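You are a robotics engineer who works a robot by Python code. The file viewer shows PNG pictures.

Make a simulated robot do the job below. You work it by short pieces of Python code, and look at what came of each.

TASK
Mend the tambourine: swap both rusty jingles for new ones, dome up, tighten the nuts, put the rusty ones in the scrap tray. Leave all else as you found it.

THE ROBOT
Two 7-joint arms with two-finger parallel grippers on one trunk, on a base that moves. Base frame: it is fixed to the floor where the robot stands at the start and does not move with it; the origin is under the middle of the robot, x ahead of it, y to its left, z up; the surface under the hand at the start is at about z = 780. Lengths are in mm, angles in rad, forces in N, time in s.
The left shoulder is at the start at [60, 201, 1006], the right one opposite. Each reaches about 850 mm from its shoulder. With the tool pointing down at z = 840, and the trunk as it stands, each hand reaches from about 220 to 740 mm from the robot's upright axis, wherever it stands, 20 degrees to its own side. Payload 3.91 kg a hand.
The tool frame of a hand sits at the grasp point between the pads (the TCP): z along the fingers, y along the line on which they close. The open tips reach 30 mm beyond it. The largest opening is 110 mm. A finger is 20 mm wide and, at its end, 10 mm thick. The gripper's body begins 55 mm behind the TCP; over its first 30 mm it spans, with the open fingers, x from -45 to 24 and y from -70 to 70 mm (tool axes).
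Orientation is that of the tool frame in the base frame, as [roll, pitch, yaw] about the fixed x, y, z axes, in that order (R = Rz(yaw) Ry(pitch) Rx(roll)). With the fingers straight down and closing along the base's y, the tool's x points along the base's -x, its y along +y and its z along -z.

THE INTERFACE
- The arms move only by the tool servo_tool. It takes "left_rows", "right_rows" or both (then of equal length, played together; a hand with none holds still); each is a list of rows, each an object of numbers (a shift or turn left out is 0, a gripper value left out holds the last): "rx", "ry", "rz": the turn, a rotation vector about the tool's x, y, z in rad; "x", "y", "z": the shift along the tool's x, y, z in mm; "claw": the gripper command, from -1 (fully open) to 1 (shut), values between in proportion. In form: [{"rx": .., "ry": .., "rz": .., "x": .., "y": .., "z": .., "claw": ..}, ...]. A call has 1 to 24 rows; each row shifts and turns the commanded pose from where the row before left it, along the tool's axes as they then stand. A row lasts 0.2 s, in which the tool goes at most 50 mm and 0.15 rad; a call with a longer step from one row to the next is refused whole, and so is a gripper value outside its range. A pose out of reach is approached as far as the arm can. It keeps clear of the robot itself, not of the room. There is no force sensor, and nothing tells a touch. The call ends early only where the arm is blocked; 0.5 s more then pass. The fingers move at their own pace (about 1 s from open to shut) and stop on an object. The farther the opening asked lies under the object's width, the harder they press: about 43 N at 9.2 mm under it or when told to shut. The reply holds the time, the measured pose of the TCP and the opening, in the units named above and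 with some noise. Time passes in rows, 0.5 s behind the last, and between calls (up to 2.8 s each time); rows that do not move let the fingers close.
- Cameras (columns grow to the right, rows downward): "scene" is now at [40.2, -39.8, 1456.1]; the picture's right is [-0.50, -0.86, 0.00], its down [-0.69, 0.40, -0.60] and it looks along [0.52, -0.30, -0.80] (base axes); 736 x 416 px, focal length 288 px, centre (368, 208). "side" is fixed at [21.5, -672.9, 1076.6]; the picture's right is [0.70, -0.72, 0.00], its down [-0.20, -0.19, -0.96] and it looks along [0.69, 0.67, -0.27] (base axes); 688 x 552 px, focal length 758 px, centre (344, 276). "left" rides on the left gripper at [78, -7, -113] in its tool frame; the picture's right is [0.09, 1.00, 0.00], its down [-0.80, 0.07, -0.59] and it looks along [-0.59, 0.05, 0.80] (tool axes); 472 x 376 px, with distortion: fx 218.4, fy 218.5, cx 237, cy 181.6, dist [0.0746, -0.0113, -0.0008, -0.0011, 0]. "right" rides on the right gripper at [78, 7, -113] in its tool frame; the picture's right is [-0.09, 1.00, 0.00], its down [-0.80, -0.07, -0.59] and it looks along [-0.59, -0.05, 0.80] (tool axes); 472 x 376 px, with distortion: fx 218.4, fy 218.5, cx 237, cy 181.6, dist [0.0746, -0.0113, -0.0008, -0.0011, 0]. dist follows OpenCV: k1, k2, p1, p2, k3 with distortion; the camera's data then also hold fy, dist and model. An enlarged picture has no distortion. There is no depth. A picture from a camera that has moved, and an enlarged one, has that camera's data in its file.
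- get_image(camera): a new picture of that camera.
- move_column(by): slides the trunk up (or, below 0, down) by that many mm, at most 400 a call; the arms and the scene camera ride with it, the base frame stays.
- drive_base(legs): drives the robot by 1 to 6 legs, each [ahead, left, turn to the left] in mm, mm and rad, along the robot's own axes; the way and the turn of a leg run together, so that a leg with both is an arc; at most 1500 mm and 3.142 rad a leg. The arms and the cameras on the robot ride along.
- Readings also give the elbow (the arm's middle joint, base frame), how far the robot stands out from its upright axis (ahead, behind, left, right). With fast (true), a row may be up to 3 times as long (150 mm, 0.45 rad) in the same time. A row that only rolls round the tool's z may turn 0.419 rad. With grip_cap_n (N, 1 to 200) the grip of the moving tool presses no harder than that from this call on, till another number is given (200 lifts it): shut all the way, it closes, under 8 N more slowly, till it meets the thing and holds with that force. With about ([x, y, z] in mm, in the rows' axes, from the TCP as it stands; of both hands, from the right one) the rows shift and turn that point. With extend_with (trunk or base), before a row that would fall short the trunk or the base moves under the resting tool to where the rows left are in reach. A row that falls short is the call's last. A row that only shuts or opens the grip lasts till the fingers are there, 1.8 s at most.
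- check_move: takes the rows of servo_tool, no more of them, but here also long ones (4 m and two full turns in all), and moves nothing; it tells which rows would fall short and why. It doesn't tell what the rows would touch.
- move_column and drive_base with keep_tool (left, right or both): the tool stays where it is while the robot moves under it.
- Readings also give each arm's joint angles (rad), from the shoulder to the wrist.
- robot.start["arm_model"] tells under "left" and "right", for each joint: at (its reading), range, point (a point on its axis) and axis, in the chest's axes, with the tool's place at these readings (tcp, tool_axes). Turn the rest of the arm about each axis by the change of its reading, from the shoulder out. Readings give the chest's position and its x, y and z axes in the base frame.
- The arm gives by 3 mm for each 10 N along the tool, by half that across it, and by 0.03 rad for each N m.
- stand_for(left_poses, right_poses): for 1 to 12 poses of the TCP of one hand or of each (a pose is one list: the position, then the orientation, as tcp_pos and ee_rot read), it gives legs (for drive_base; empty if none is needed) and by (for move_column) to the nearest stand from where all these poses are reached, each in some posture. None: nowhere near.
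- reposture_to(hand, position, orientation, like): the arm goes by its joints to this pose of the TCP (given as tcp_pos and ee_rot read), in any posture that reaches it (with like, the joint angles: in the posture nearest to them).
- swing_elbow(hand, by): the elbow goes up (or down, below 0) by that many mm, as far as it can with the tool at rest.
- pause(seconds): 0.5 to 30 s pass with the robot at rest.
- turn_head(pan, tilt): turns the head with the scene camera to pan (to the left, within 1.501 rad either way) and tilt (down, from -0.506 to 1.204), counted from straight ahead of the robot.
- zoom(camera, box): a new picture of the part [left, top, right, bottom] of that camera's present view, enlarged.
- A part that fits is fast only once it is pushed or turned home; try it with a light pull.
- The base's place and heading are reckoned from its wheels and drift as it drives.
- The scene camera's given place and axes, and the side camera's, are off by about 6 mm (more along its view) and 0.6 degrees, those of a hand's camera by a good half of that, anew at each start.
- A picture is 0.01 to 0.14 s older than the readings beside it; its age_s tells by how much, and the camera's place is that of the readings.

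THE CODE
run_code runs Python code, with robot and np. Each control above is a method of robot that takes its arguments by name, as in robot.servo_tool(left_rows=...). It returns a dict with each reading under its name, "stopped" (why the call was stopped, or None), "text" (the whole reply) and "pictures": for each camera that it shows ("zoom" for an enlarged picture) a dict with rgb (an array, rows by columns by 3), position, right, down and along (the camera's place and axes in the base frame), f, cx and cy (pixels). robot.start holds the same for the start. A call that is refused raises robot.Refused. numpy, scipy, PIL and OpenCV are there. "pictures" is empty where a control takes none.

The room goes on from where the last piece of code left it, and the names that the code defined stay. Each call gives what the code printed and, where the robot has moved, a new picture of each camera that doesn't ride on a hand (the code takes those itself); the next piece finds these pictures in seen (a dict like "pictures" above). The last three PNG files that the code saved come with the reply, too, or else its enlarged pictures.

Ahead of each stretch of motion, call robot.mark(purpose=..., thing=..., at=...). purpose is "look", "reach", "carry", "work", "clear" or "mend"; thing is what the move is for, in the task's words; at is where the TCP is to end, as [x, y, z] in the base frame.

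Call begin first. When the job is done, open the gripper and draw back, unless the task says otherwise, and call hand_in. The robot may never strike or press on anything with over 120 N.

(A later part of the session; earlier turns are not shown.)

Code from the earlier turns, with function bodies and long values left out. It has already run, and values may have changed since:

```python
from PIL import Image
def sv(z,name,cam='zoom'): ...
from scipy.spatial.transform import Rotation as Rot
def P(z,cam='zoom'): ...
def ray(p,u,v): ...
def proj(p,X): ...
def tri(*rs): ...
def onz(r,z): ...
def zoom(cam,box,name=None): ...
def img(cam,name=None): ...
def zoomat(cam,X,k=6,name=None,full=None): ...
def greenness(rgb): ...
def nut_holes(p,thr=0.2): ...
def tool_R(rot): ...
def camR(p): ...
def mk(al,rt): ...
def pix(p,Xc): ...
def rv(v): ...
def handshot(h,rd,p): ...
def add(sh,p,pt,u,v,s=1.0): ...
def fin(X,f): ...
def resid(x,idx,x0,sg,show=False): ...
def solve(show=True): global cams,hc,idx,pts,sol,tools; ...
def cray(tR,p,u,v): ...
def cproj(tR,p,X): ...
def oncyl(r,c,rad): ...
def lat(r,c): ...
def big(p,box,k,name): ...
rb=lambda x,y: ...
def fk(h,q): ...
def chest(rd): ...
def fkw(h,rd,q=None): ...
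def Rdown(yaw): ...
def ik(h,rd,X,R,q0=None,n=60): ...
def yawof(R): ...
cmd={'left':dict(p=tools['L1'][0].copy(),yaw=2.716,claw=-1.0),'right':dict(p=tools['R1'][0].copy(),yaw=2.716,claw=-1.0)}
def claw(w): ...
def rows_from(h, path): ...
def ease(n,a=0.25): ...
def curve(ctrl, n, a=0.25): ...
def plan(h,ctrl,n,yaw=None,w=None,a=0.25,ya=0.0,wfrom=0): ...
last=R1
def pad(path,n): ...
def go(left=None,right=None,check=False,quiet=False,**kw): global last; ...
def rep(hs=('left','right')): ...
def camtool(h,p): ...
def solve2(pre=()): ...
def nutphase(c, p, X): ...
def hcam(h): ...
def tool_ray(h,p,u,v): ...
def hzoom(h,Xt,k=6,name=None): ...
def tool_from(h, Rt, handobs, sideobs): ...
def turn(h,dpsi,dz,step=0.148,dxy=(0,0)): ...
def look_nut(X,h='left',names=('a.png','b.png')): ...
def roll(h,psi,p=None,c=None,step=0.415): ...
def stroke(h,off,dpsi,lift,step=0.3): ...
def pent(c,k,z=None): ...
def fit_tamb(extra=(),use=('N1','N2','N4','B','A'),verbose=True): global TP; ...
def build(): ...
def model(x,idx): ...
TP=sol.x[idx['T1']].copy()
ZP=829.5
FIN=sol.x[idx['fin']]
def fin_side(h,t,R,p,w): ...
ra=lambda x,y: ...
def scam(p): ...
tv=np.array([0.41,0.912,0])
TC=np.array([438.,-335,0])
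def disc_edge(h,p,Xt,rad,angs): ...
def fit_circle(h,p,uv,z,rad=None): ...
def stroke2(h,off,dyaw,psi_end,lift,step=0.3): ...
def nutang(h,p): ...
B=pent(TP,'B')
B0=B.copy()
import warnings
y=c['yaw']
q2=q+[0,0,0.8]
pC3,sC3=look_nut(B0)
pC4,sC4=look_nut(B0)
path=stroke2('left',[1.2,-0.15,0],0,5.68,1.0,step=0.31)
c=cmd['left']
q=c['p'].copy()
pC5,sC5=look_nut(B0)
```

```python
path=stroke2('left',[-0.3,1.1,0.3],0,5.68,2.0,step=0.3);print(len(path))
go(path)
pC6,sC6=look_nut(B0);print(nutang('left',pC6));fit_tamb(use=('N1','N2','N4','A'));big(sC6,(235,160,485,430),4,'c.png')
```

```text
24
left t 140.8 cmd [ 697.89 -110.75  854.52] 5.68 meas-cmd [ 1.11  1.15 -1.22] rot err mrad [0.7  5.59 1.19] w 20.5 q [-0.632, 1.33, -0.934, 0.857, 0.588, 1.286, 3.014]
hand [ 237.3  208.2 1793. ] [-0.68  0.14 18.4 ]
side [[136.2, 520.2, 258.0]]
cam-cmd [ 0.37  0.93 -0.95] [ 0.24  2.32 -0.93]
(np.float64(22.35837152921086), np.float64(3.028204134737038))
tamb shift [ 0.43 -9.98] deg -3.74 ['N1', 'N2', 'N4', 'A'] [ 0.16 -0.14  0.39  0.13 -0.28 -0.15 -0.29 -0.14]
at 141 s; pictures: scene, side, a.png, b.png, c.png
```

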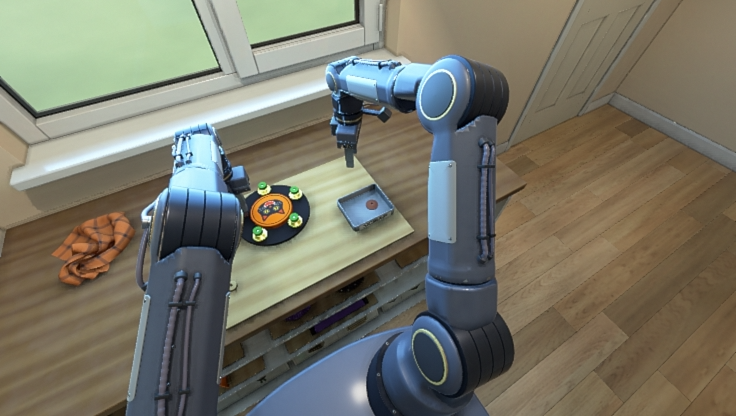

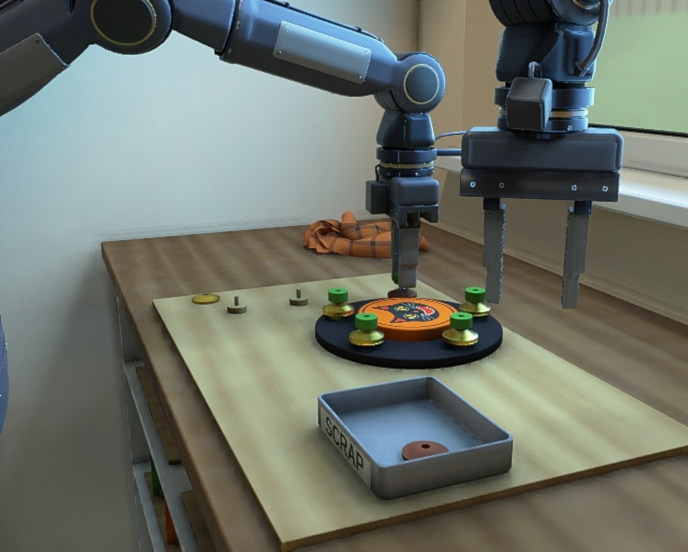

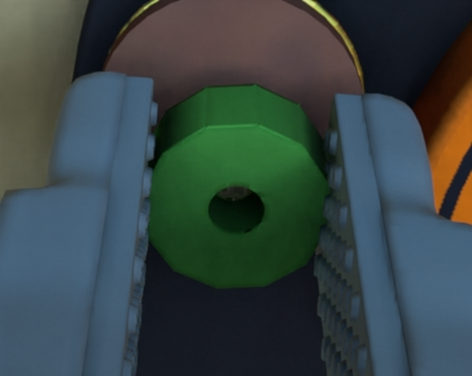

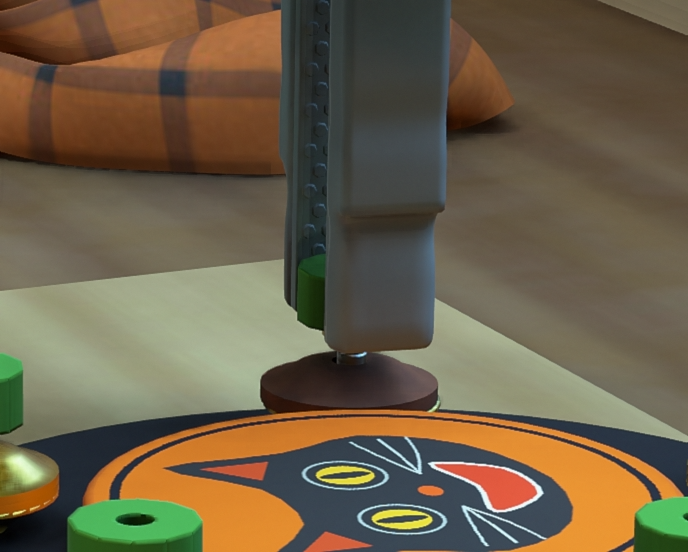

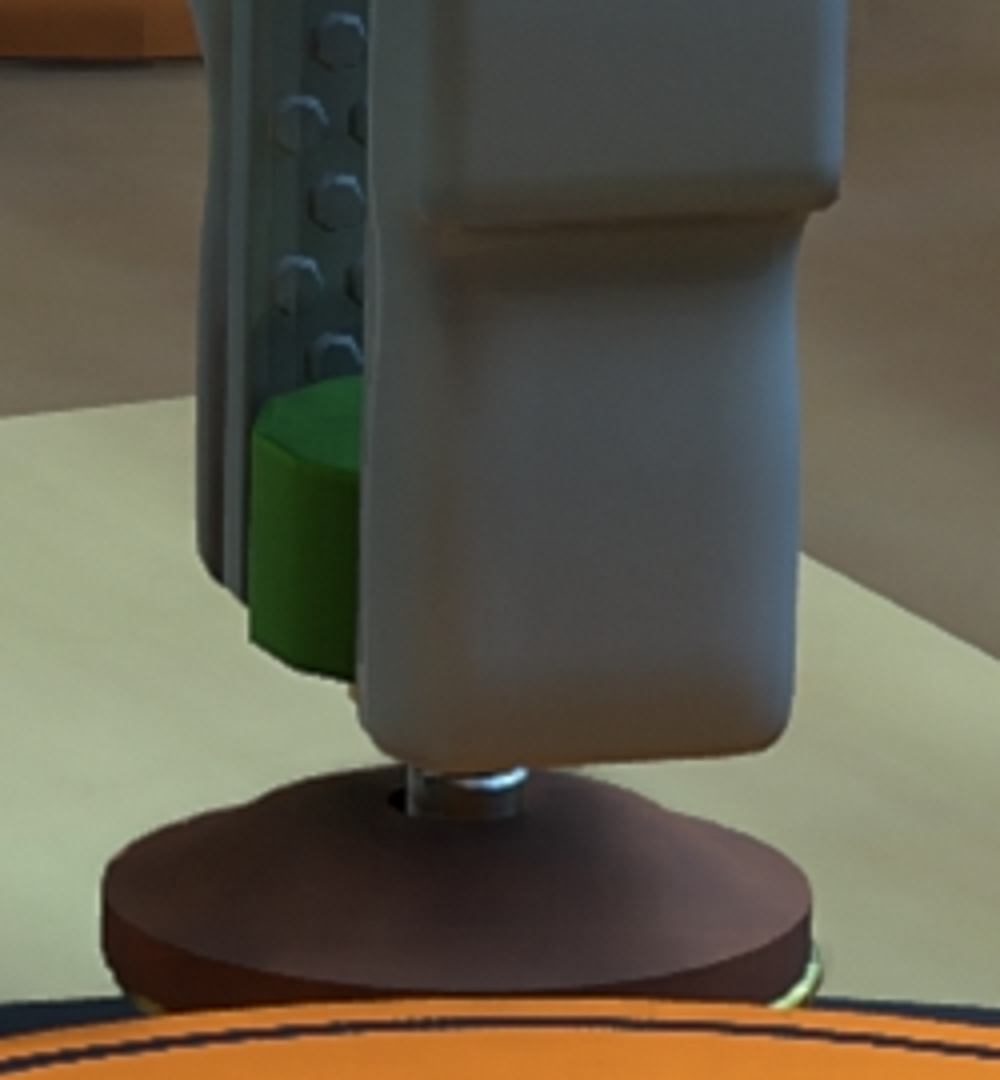

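```python
c=cmd['left'];freeB=dict(c)
robot.mark(purpose='carry',thing='nut of the far rusty jingle',at=[690,260,930])
go(plan('left',[c['p']+[0,0,7]],3,a=0))
pC7,sC7=look_nut(B0);big(sC7,(235,160,485,430),4,'c.png')
```

```text
left t 141.7 cmd [ 697.89 -110.75  861.52] 5.68 meas-cmd [ 0.01  0.35 -2.22] rot err mrad [ 1.27  6.41 -0.81] w 20.5 q [-0.635, 1.323, -0.935, 0.853, 0.583, 1.299, 3.016]
hand [ 238.3  204.9 1332. ] [-0.15  0.21 18.4 ]
side [[136.5, 520.4, 255.0]]
cam-cmd [-0.08  0.06 -2.29] [ 0.21  4.7  -1.41]
at 142 s; pictures: scene, side, a.png, b.png, c.png
```

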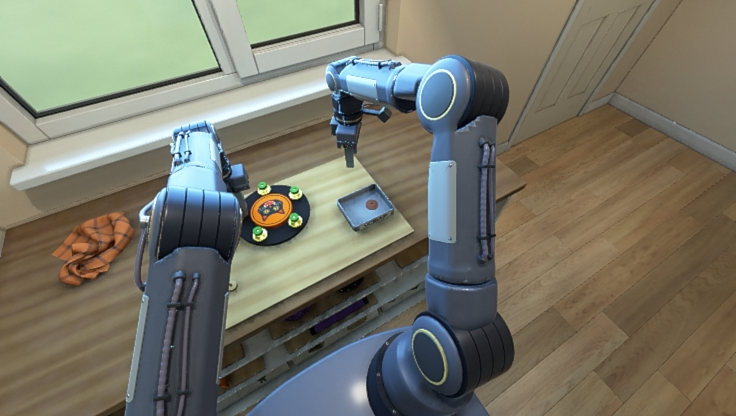

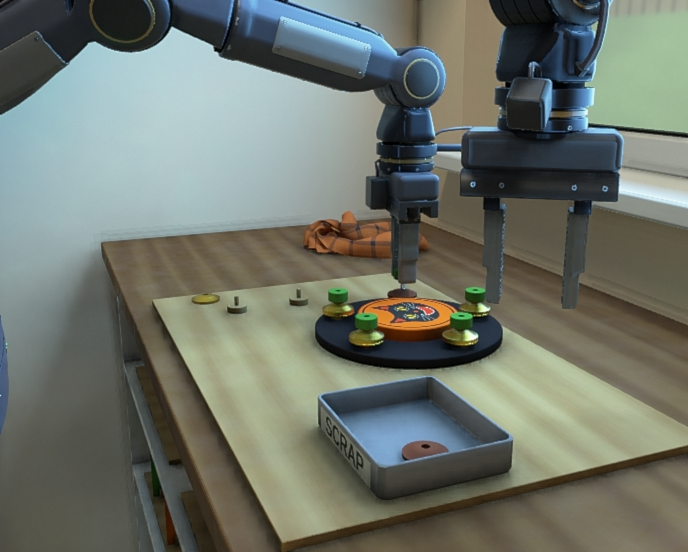

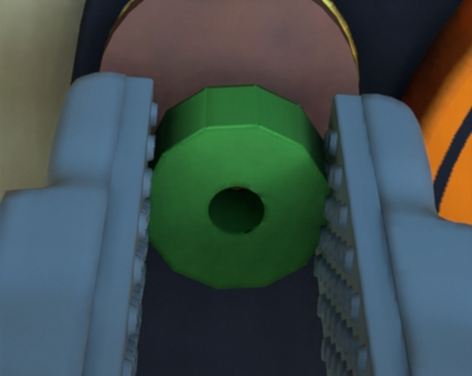

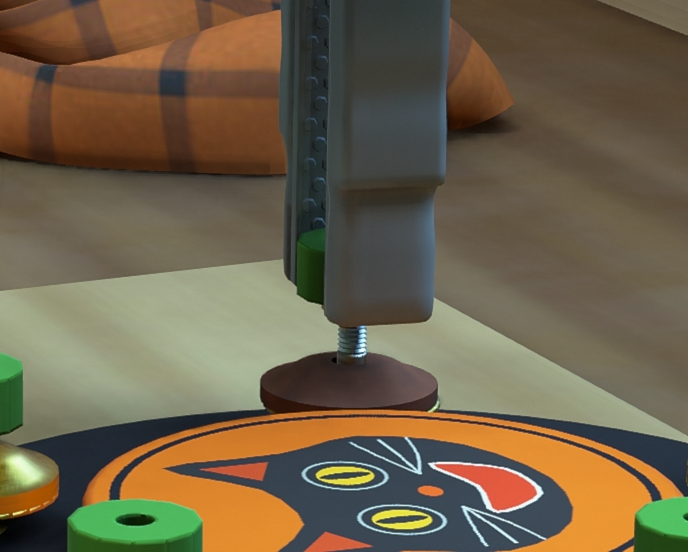

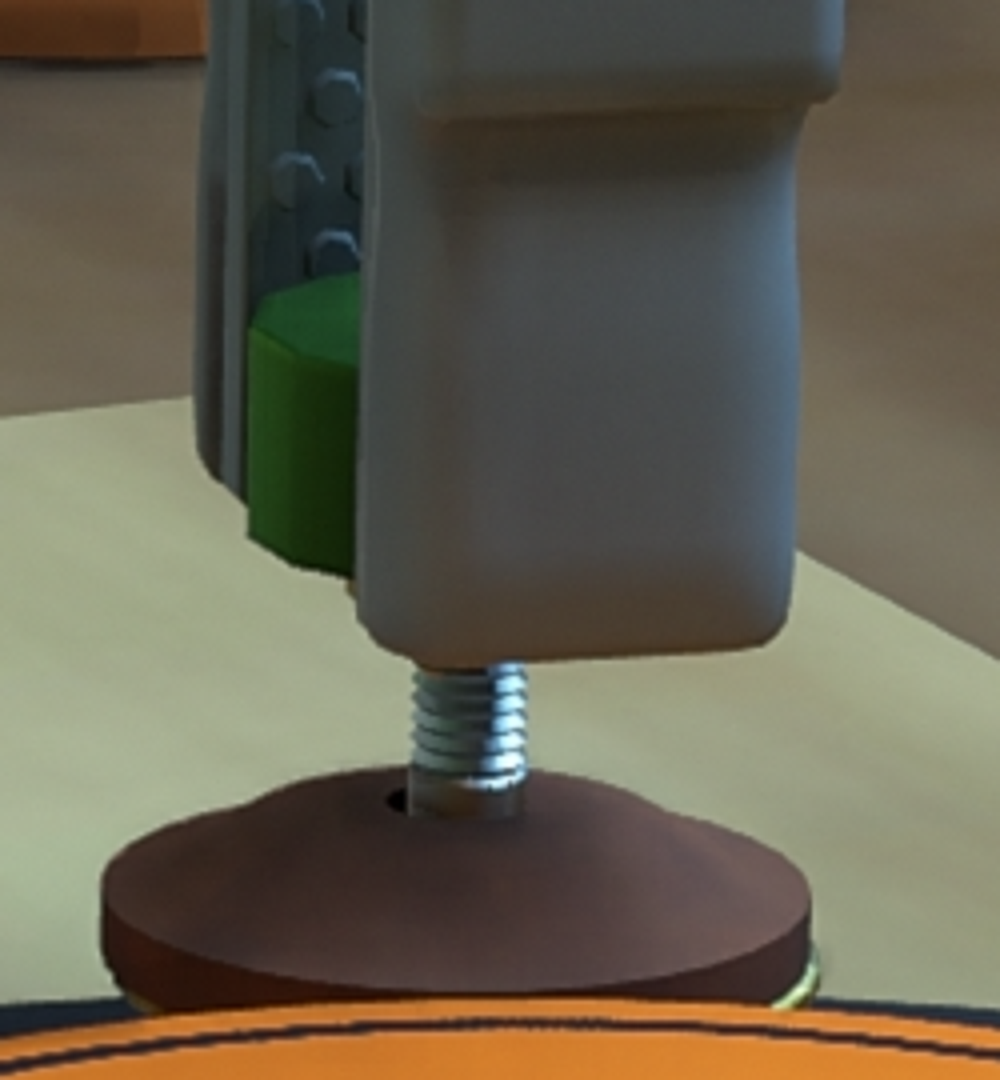

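```python
PB=pent(TP,'B',ZP);print(PB)
c=cmd['left'];q=c['p']
pl=plan('left',[q+[0,0,60],q+[0,5,75],[670,120,940],[640,330,930]],15,a=0.25)
psiR=3.84
pr=plan('right',[[PB[0]-30,PB[1]-50,935],[PB[0],PB[1],915],[PB[0],PB[1]-0.5,853]],12,yaw=psiR,w=44,a=0.3)
pr=[(cmd['right']['p'].copy(),cmd['right']['yaw'],cmd['right']['claw'])]*4+pr
print(np.round([np.linalg.norm((a[0]-b[0])[:2]) for a,b in zip(pad(pl,16),pr)]))
print(np.round([p[0] for p in pl[:5]]));print(np.round([p[0] for p in pr[-6:]]))
print(np.round([np.linalg.norm([r.get(k,0) for k in 'xyz']) for r in rows_from('left',pl)]),np.round([np.linalg.norm([r.get(k,0) for k in 'xyz']) for r in rows_from('right',pr)]))
go(pl,pr,check=True)
```

```text
[ 697.39 -109.44  829.5 ]
[327. 329. 342. 373. 400. 417. 424. 423. 424. 427. 432. 438. 437. 440. 444. 444.]
[[ 698. -111.  869.]
 [ 698. -109.  888.]
 [ 696.  -91.  911.]
 [ 691.  -53.  924.]
 [ 686.  -12.  930.]]
[[ 641. -198.  924.]
 [ 663. -164.  917.]
 [ 684. -132.  902.]
 [ 695. -114.  880.]
 [ 697. -110.  861.]
 [ 697. -110.  853.]]
[ 8. 19. 29. 41. 41. 41. 41. 41. 41. 41. 41. 41. 30. 19.  8.] [ 0.  0.  0.  0.  8. 19. 31. 41. 41. 41. 41. 41. 41. 30. 19.  8.]
check: every row is in reach
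at 142 s; pictures: scene, side
```

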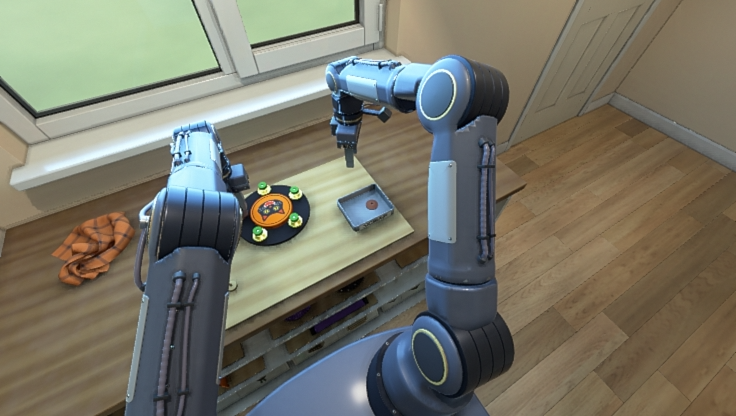

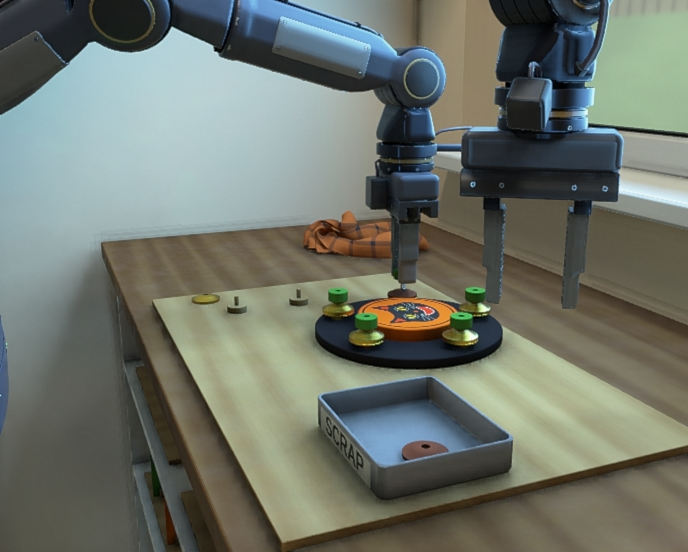

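```python
robot.mark(purpose='reach',thing='far rusty jingle',at=[float(PB[0]),float(PB[1]),838.3])
go(pl,pr)
pD=hzoom('right',[0,0,35],5.2); big(pD,(0,0,472,376),2,'a.png')
sD=zoomat('side',B0+[0,0,-5],6); big(sD,(170,170,540,440),3,'b.png')
t3,Rt3=camtool('right',pD); print(t3-cmd['right']['p'],Rot.from_matrix(Rt3@Rdown(cmd['right']['yaw']).T).as_rotvec()*1000,last['left_elbow'],last['right_elbow'])
```

```text
left t 146.9 cmd [640. 330. 930.] 5.68 meas-cmd [-0.5  0.  -2.3] rot err mrad [ 1.06  0.49 -0.81] w 20.5 q [-0.518, 0.529, -1.283, 1.785, 0.279, 0.972, 2.166]
right t 146.9 cmd [ 697.39 -109.94  853.  ] 3.84 meas-cmd [0.71 0.44 0.5 ] rot err mrad [-1.87  6.26 -1.82] w 45.3 q [-0.354, 1.288, 0.131, 0.695, -0.461, 1.337, -0.572]
[-0.72 -1.16  0.76] [-2.42  8.33 -1.72] [397.9, 236.8, 1310.8] [393.0, -146.8, 1134.8]
at 147 s; pictures: scene, side, a.png, b.png
```

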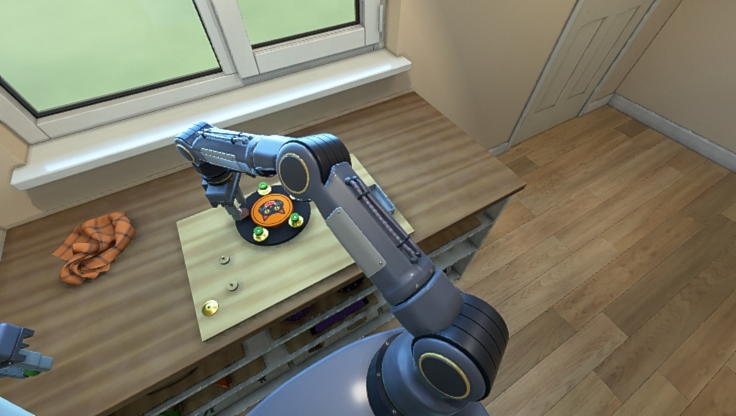

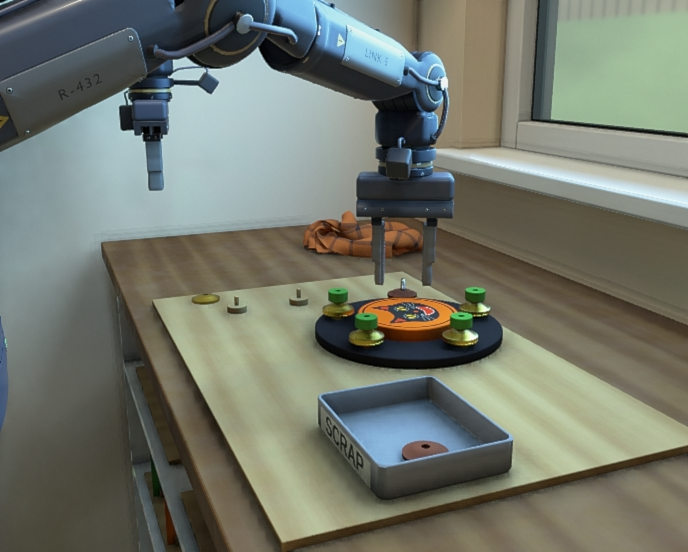

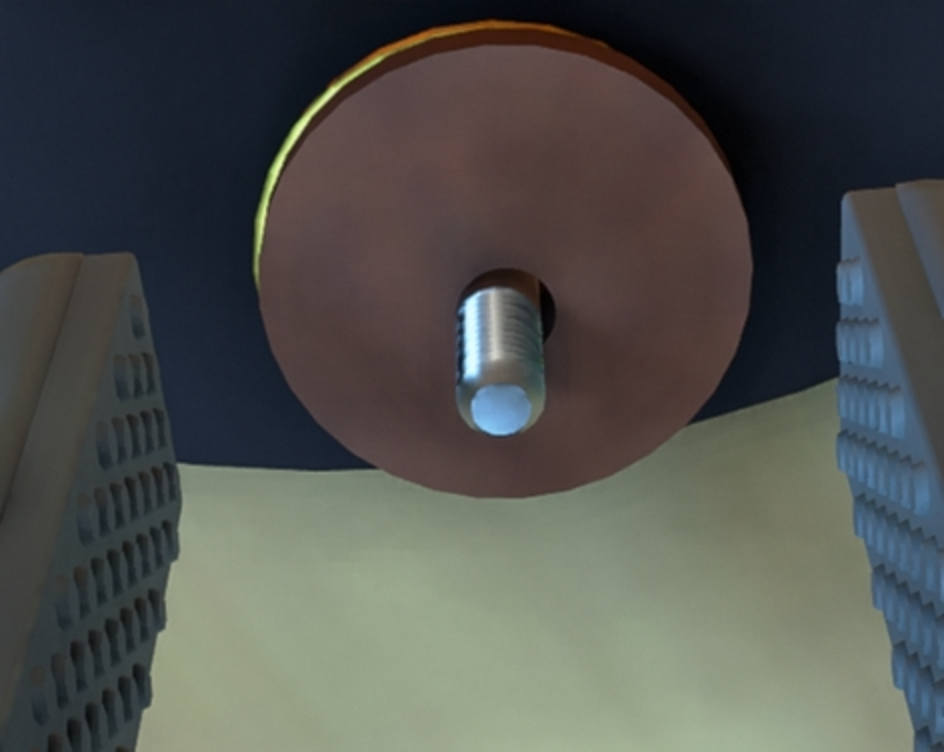

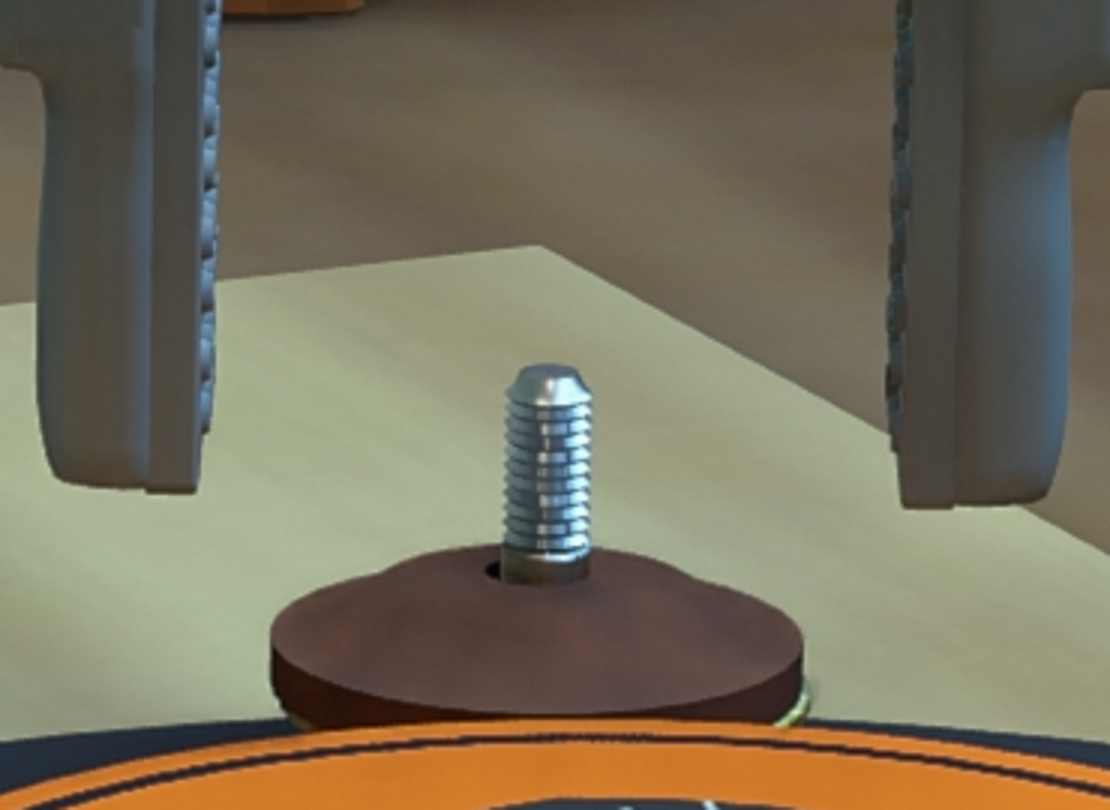

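```python
Rm=handshot('right',last,pD)[1];w=45.3
fit_tamb(extra=[(sD,'B',ZP,170+548/3,170+372/3)],use=('N1','N2','N4','A'));PB=pent(TP,'B',ZP)
t,e=tool_from('right',Rm,[(pD,PB,501/2,410/2)],[(sD,fin([10,w/2,30],FIN),170+197/3,170+494/3),(sD,fin([10,-w/2,30],FIN),170+902/3,170+508/3)])
print(t,e,'tool-cmd',t-cmd['right']['p'],'post in tool',Rm.T@(PB-t),'world',PB-t,'tip z',t[2]-30)
print('rim top',oncyl(cray(cams['D'],sD,170+538/3,170+713/3),PB,18))
tD=t.copy();off=PB-t;c=cmd['right'];tg=c['p']+[off[0],off[1],838.6-t[2]]
go(right=plan('right',[tg+[0,0,8],tg],5,a=0.4))
pD2=hzoom('right',[0,0,22],5.2); big(pD2,(0,0,472,376),2,'a.png')
sD2=zoomat('side',B0+[0,0,-5],6); big(sD2,(170,170,540,440),3,'b.png')
```

```text
tamb shift [  0.21 -10.16] deg -3.68 ['B', 'N1', 'N2', 'N4', 'A'] [ 1.12  0.08 -0.69 -0.48  0.32 -0.05 -0.76  0.05  0.03  0.26]
[ 696.51 -110.16  853.64] [0.09, 0.06, 0.15] tool-cmd [-0.88 -0.22  0.64] post in tool [-1.02 -0.   24.13] world [  0.61   0.6  -24.14] tip z 823.6379227916478
rim top [ 682.95 -120.66  811.11]
right t 148.4 cmd [ 698.   -109.34  837.96] 3.84 meas-cmd [1.1  0.24 0.44] rot err mrad [-3.27 -0.13 -1.81] w 45.3 q [-0.349, 1.306, 0.126, 0.709, -0.466, 1.299, -0.565]
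at 148 s; pictures: scene, side, a.png, b.png
```

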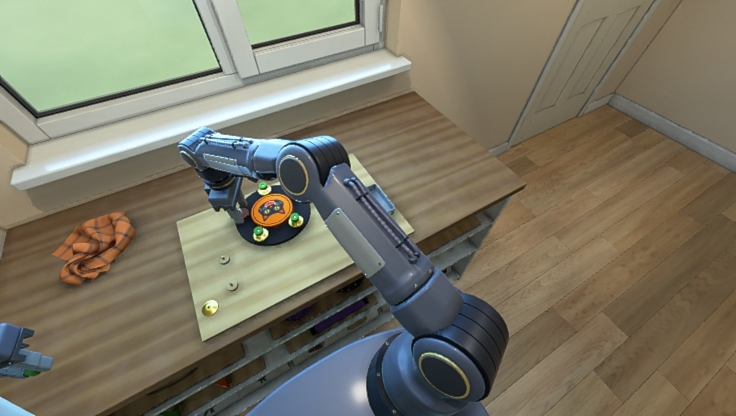

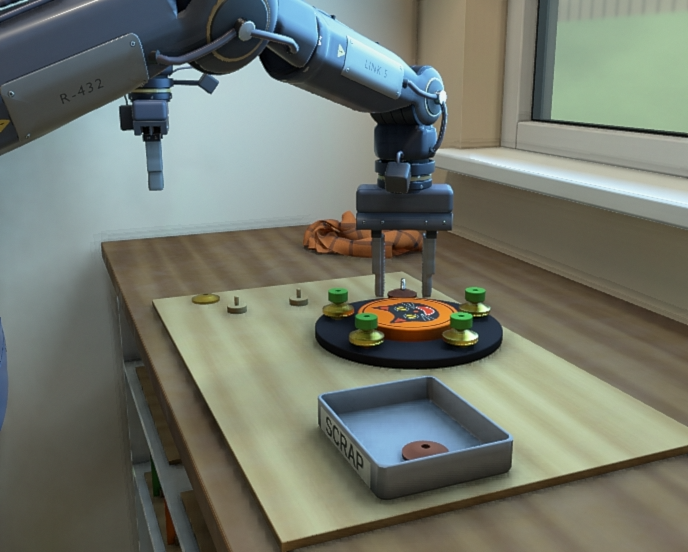

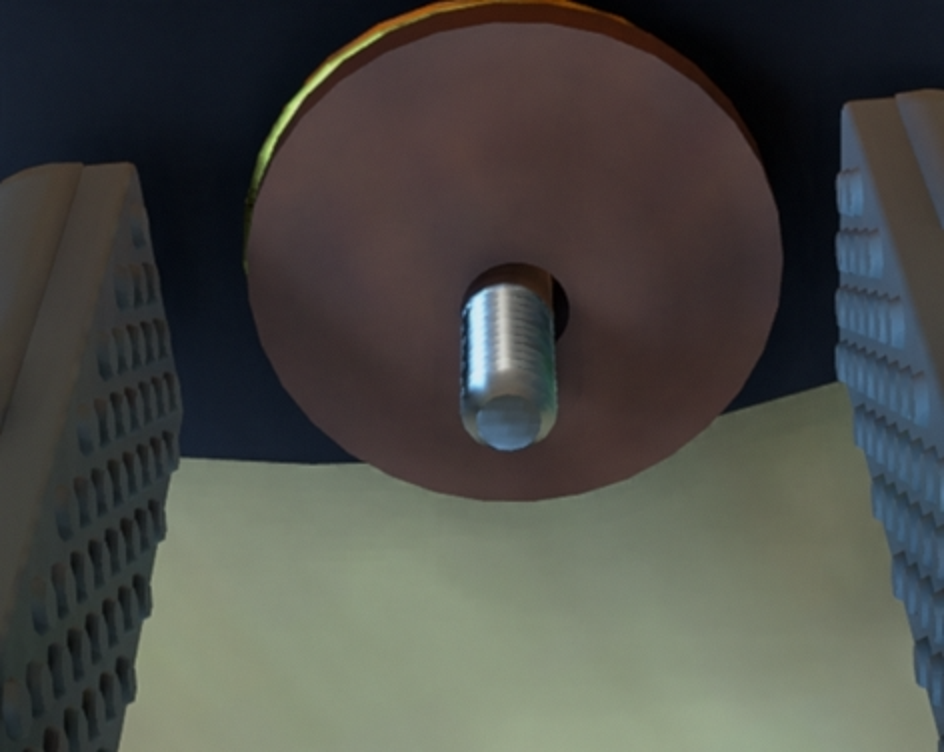

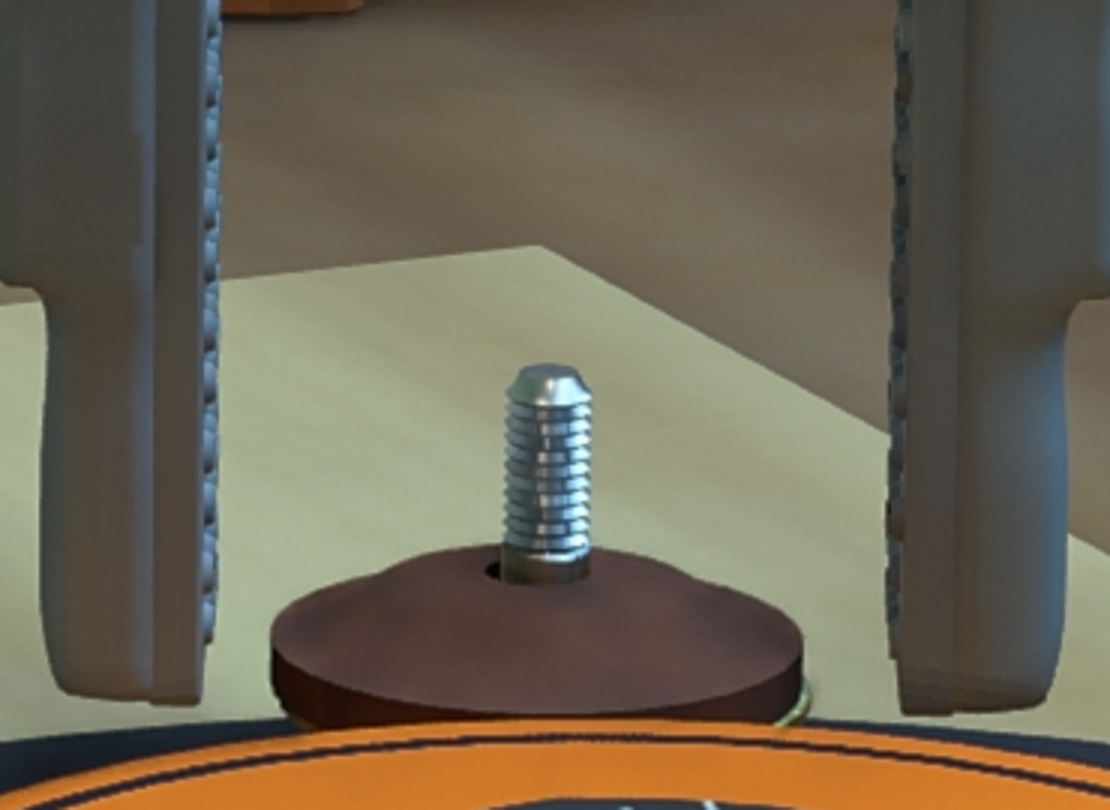

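```python
Rm=handshot('right',last,pD2)[1]
t,e=tool_from('right',Rm,[(pD2,PB,509.5/2,422/2)],[(sD2,fin([10,w/2,30],FIN),170+201/3,170+706/3),(sD2,fin([10,-w/2,30],FIN),170+902/3,170+714/3)])
print(t,e,'tool-cmd',t-cmd['right']['p'],'post in tool',Rm.T@(PB-t),'axis at rim',Rm.T@(PB-[0,0,21]-t),'tip z',t[2]-30)
Image.fromarray(np.zeros((8,8,3),np.uint8)).save('n.png')
```

```text
[ 697.47 -109.67  838.8 ] [0.18, 0.09, 0.21] tool-cmd [-0.53 -0.33  0.84] post in tool [0.18 0.34 9.3 ] axis at rim [ 0.13  0.4  30.3 ] tip z 808.7982085317633
at 148 s; pictures: n.png
```

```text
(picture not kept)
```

```python
c=cmd['right'];q=c['p']+Rdown(c['yaw'])@[0.0,0.4,0.4]
go(right=[(q,c['yaw'],c['claw']),(q,c['yaw'],1.0)],grip_cap_n=15)
pD3=hzoom('right',[0,0,22],5.2); big(pD3,(0,0,472,376),2,'c.png')
if 33<last['right_width']<37:
    robot.mark(purpose='carry',thing='far rusty jingle',at=[447,-315,823])
    go(right=plan('right',[q+[0,0,32]],7,a=0.4))
pD4=hzoom('right',[0,0,22],5.2); big(pD4,(0,0,472,376),2,'a.png')
sD4=zoomat('side',B0+[0,0,-5],6,'b.png')
```

```text
right t 151.2 cmd [ 697.74 -109.03  837.56] 3.84 meas-cmd [1.36 0.33 1.04] rot err mrad [-1.1   0.39 -3.81] w 33.6 q [-0.349, 1.307, 0.126, 0.705, -0.464, 1.302, -0.567]
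right t 152.8 cmd [ 697.74 -109.03  869.56] 3.84 meas-cmd [0.36 0.33 0.44] rot err mrad [-1.1   0.39 -3.81] w 33.6 q [-0.365, 1.269, 0.129, 0.684, -0.456, 1.363, -0.574]
at 153 s; pictures: scene, side, c.png, a.png, b.png
```

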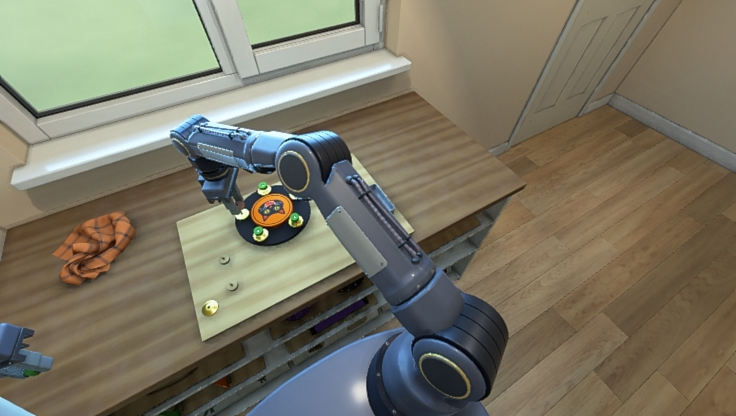

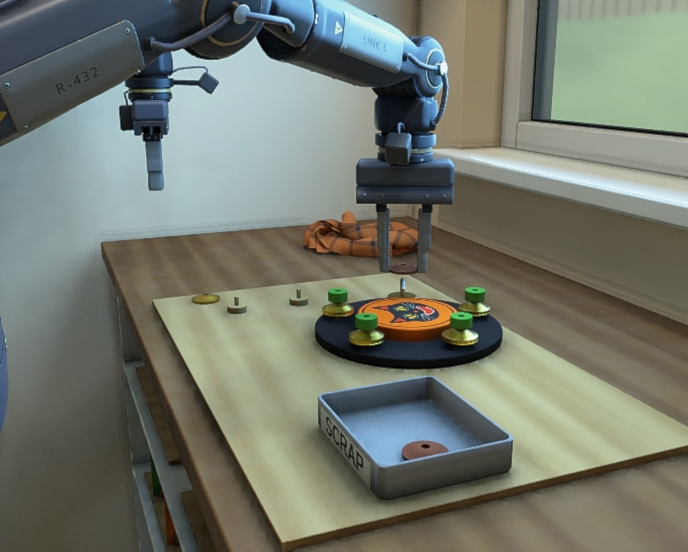

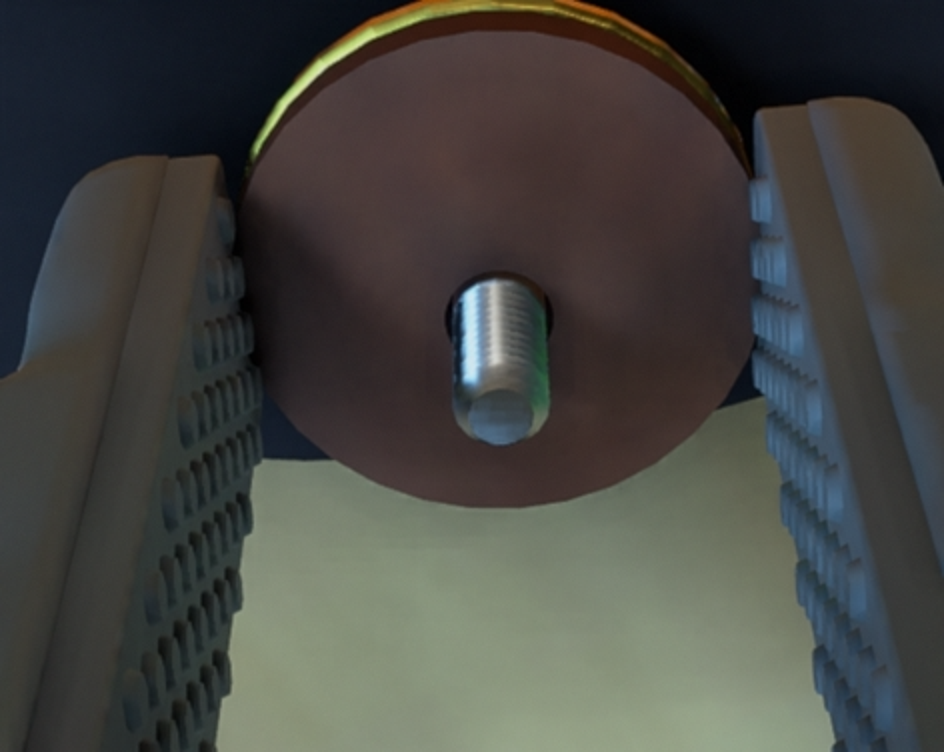

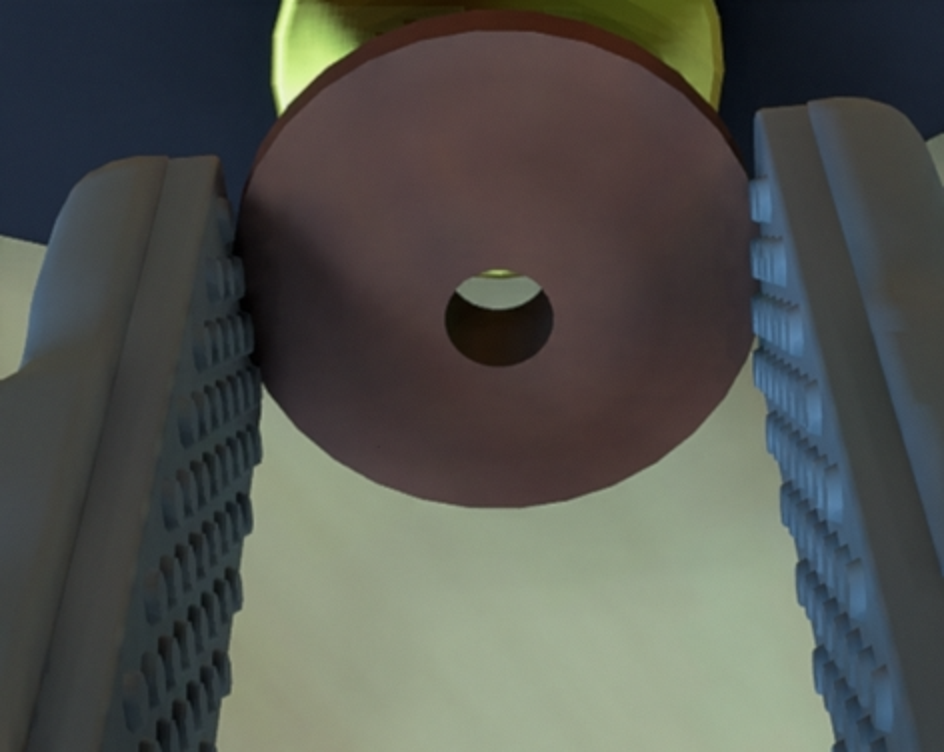

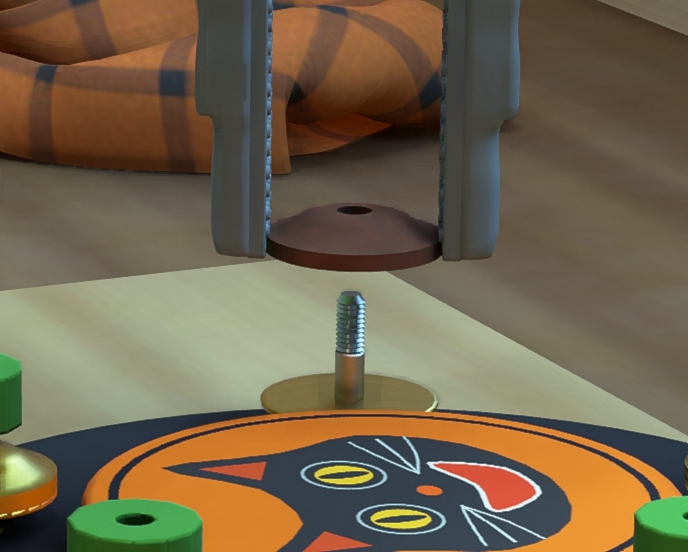

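```python
d2=TC+22*tv+[0,0,822.3]
robot.mark(purpose='carry',thing='far rusty jingle to the scrap tray',at=[float(x) for x in d2])
q=cmd['right']['p']
path=plan('right',[q+[-40,-35,25],[d2[0],d2[1],900],[d2[0],d2[1],880],d2],14,a=0.3)
print(np.round([p[0] for p in path]))
go(right=path+[(d2,cmd['right']['yaw'],1.0),(d2,cmd['right']['yaw'],claw(46))])
a=zoom('side',[305,330,525,506],'c.png')
JL=pts['JL'].copy()
robot.mark(purpose='reach',thing='new jingle on the left',at=[float(JL[0]),float(JL[1]),818.5])
path=plan('right',[d2+[0,0,85],d2+[3,10,105],[JL[0]-10,JL[1]-30,915],[JL[0],JL[1],885],[JL[0],JL[1],830]],17,a=0.25)
print(np.round([p[0] for p in path]))
go(right=path,check=True)
print(ik('right',last,[JL[0],JL[1],820],Rdown(3.84)))
```

```text
[[ 694. -113.  872.]
 [ 683. -122.  876.]
 [ 666. -136.  880.]
 [ 642. -156.  884.]
 [ 614. -179.  887.]
 [ 586. -201.  889.]
 [ 559. -224.  889.]
 [ 531. -247.  888.]
 [ 503. -269.  885.]
 [ 476. -291.  878.]
 [ 455. -308.  863.]
 [ 448. -314.  843.]
 [ 447. -315.  828.]
 [ 447. -315.  822.]]
right t 156.9 cmd [ 447.02 -314.94  822.3 ] 3.84 meas-cmd [ 0.48 -0.16  1.2 ] rot err mrad [ 0.58  1.79 -3.82] w 45.7 q [0.157, 0.663, 0.065, 1.721, -0.555, 0.801, -0.829]
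[[ 447. -315.  829.]
 [ 447. -314.  844.]
 [ 449. -307.  868.]
 [ 456. -281.  889.]
 [ 465. -245.  900.]
 [ 475. -208.  905.]
 [ 485. -170.  908.]
 [ 495. -133.  908.]
 [ 505.  -95.  907.]
 [ 515.  -57.  904.]
 [ 525.  -20.  900.]
 [ 535.   17.  893.]
 [ 545.   54.  884.]
 [ 553.   84.  869.]
 [ 558.  100.  851.]
 [ 559.  103.  836.]
 [ 559.  103.  830.]]
check: every row is in reach
(array([-0.7 ,  1.15,  0.15,  1.34, -0.48,  0.96, -0.01]), np.float64(9.200347327493012e-16))
at 157 s; pictures: scene, side, c.png
```

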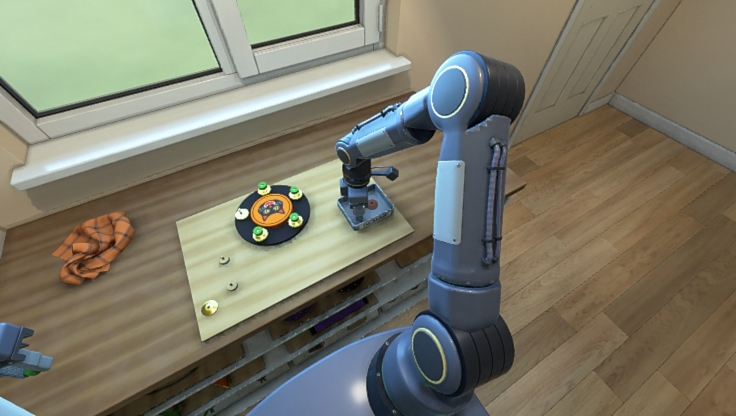

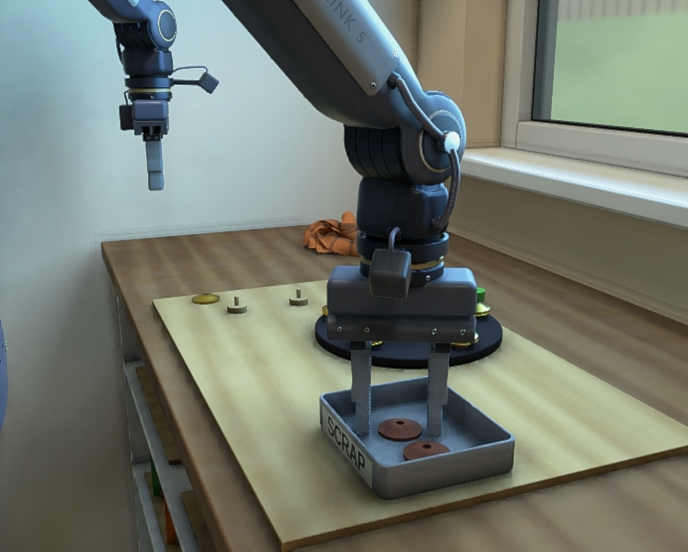

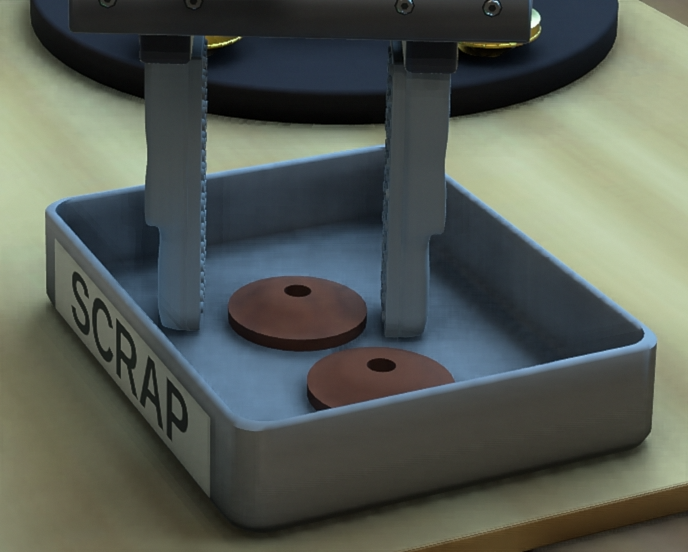

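```python
go(right=path)
pE=hzoom('right',[0,0,32],5.2); big(pE,(0,0,472,376),2,'a.png')
sE=zoomat('side',JL+[0,0,0],6); big(sE,(170,170,540,400),3,'b.png')
```

```text
right t 161.5 cmd [558.8  103.37 830.  ] 3.84 meas-cmd [-0.9  -0.17  1.2 ] rot err mrad [-0.7   3.32 -3.82] w 45.7 q [-0.689, 1.129, 0.175, 1.347, -0.487, 0.99, 0.0]
at 162 s; pictures: scene, side, a.png, b.png
```

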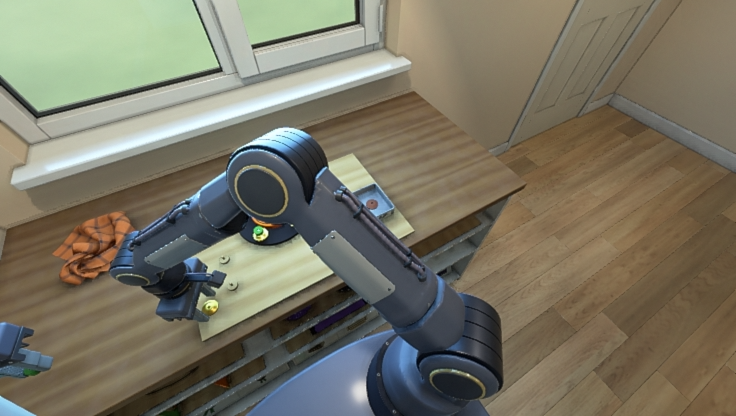

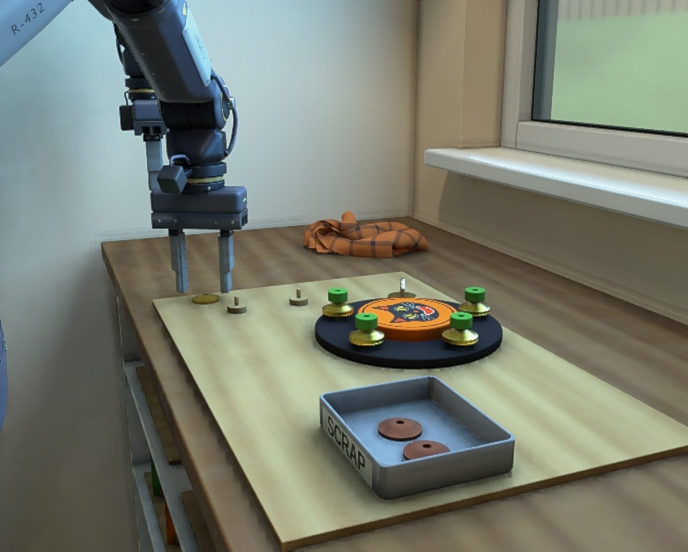

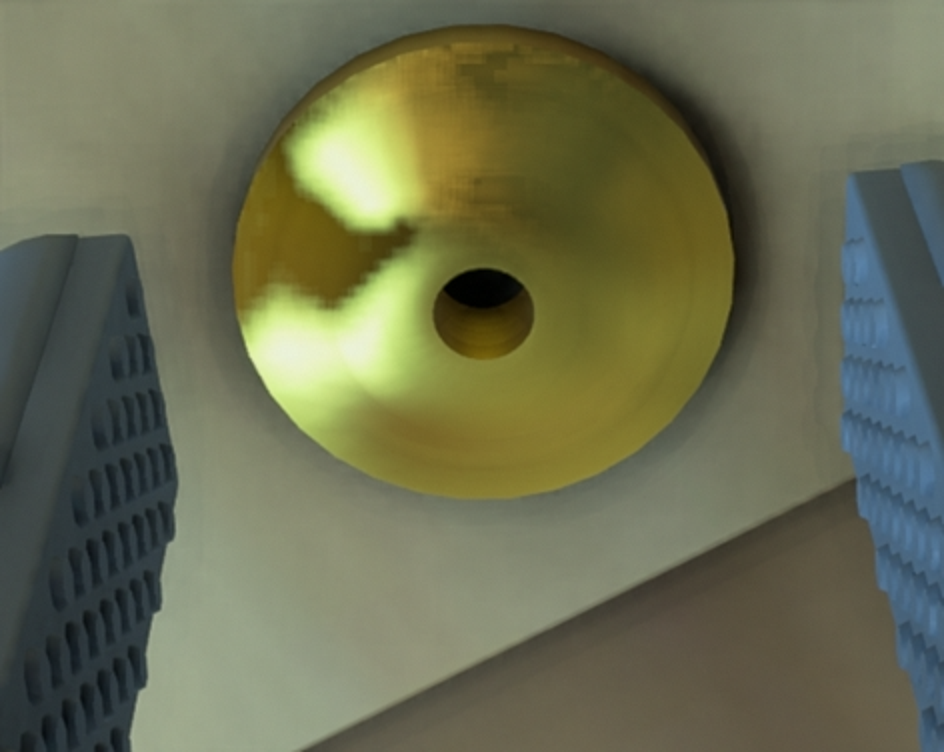

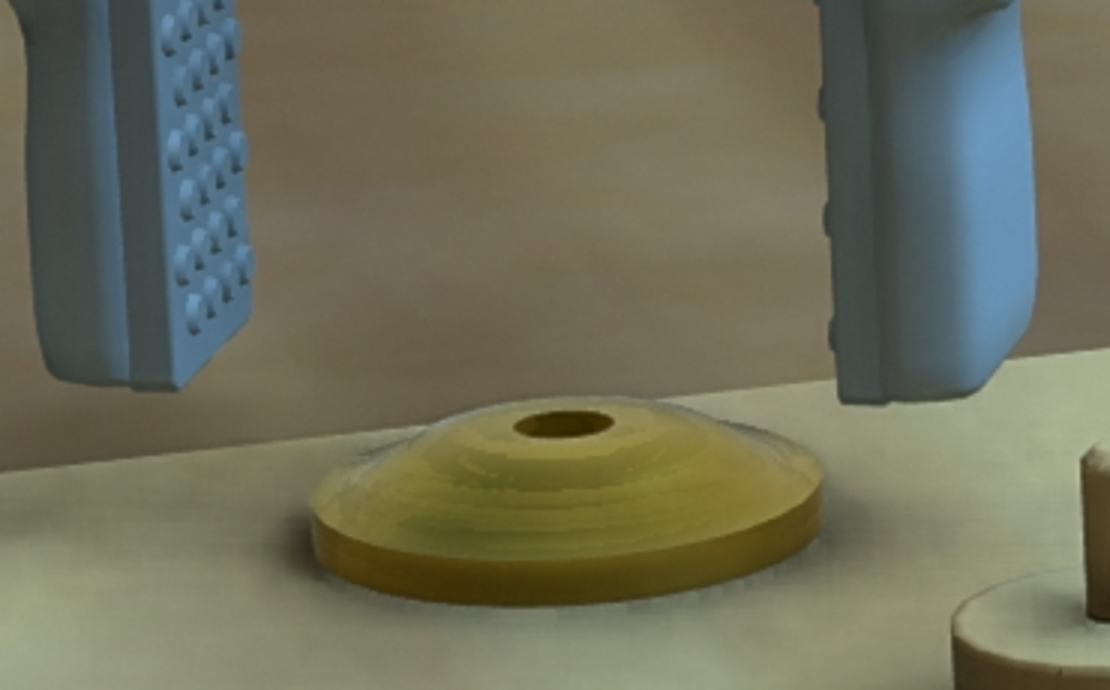

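```python
Rm=handshot('right',last,pE)[1];w=45.7
JLw=onz(cray(cams['D'],sE,170+565/3,170+424/3),795.8);print(JLw,JL)
t,e=tool_from('right',Rm,[(pE,JLw,484/2,314/2)],[(sE,fin([10,w/2,30],FIN),170+177/3,170+392/3),(sE,fin([10,-w/2,30],FIN),170+839/3,170+405/3)])
print(t,e,'tool-cmd',t-cmd['right']['p'],'hole in tool',Rm.T@(JLw-t),'world',JLw-t,'tip z',t[2]-30)
off=JLw-t;c=cmd['right'];tg=c['p']+[off[0],off[1],818.5-t[2]]
assert np.linalg.norm(off[:2])<3 and abs(t[2]-830.5)<1.5
path=plan('right',[tg],4,w=42,a=0.4)+[(tg,c['yaw'],claw(42)),(tg,c['yaw'],1.0)]
go(right=path,grip_cap_n=20)
pE2=hzoom('right',[0,0,22],5.2); big(pE2,(0,0,472,376),2,'a.png')
sE2=zoomat('side',JL+[0,0,0],6); big(sE2,(170,170,540,400),3,'b.png')
```

```text
[558.5  102.89 795.8 ] [558.8  103.37 795.8 ]
[557.2  103.09 830.95] [0.12, 0.09, 0.03] tool-cmd [-1.6  -0.27  0.95] hole in tool [-0.99 -1.06 35.15] world [  1.3   -0.2  -35.15] tip z 800.9542104429951
right t 163.9 cmd [560.1  103.17 817.55] 3.84 meas-cmd [ 0.8  -0.27  0.85] rot err mrad [ 2.24  4.48 -2.82] w 33.4 q [-0.675, 1.155, 0.185, 1.339, -0.508, 0.977, 0.007]
at 164 s; pictures: scene, side, a.png, b.png
```

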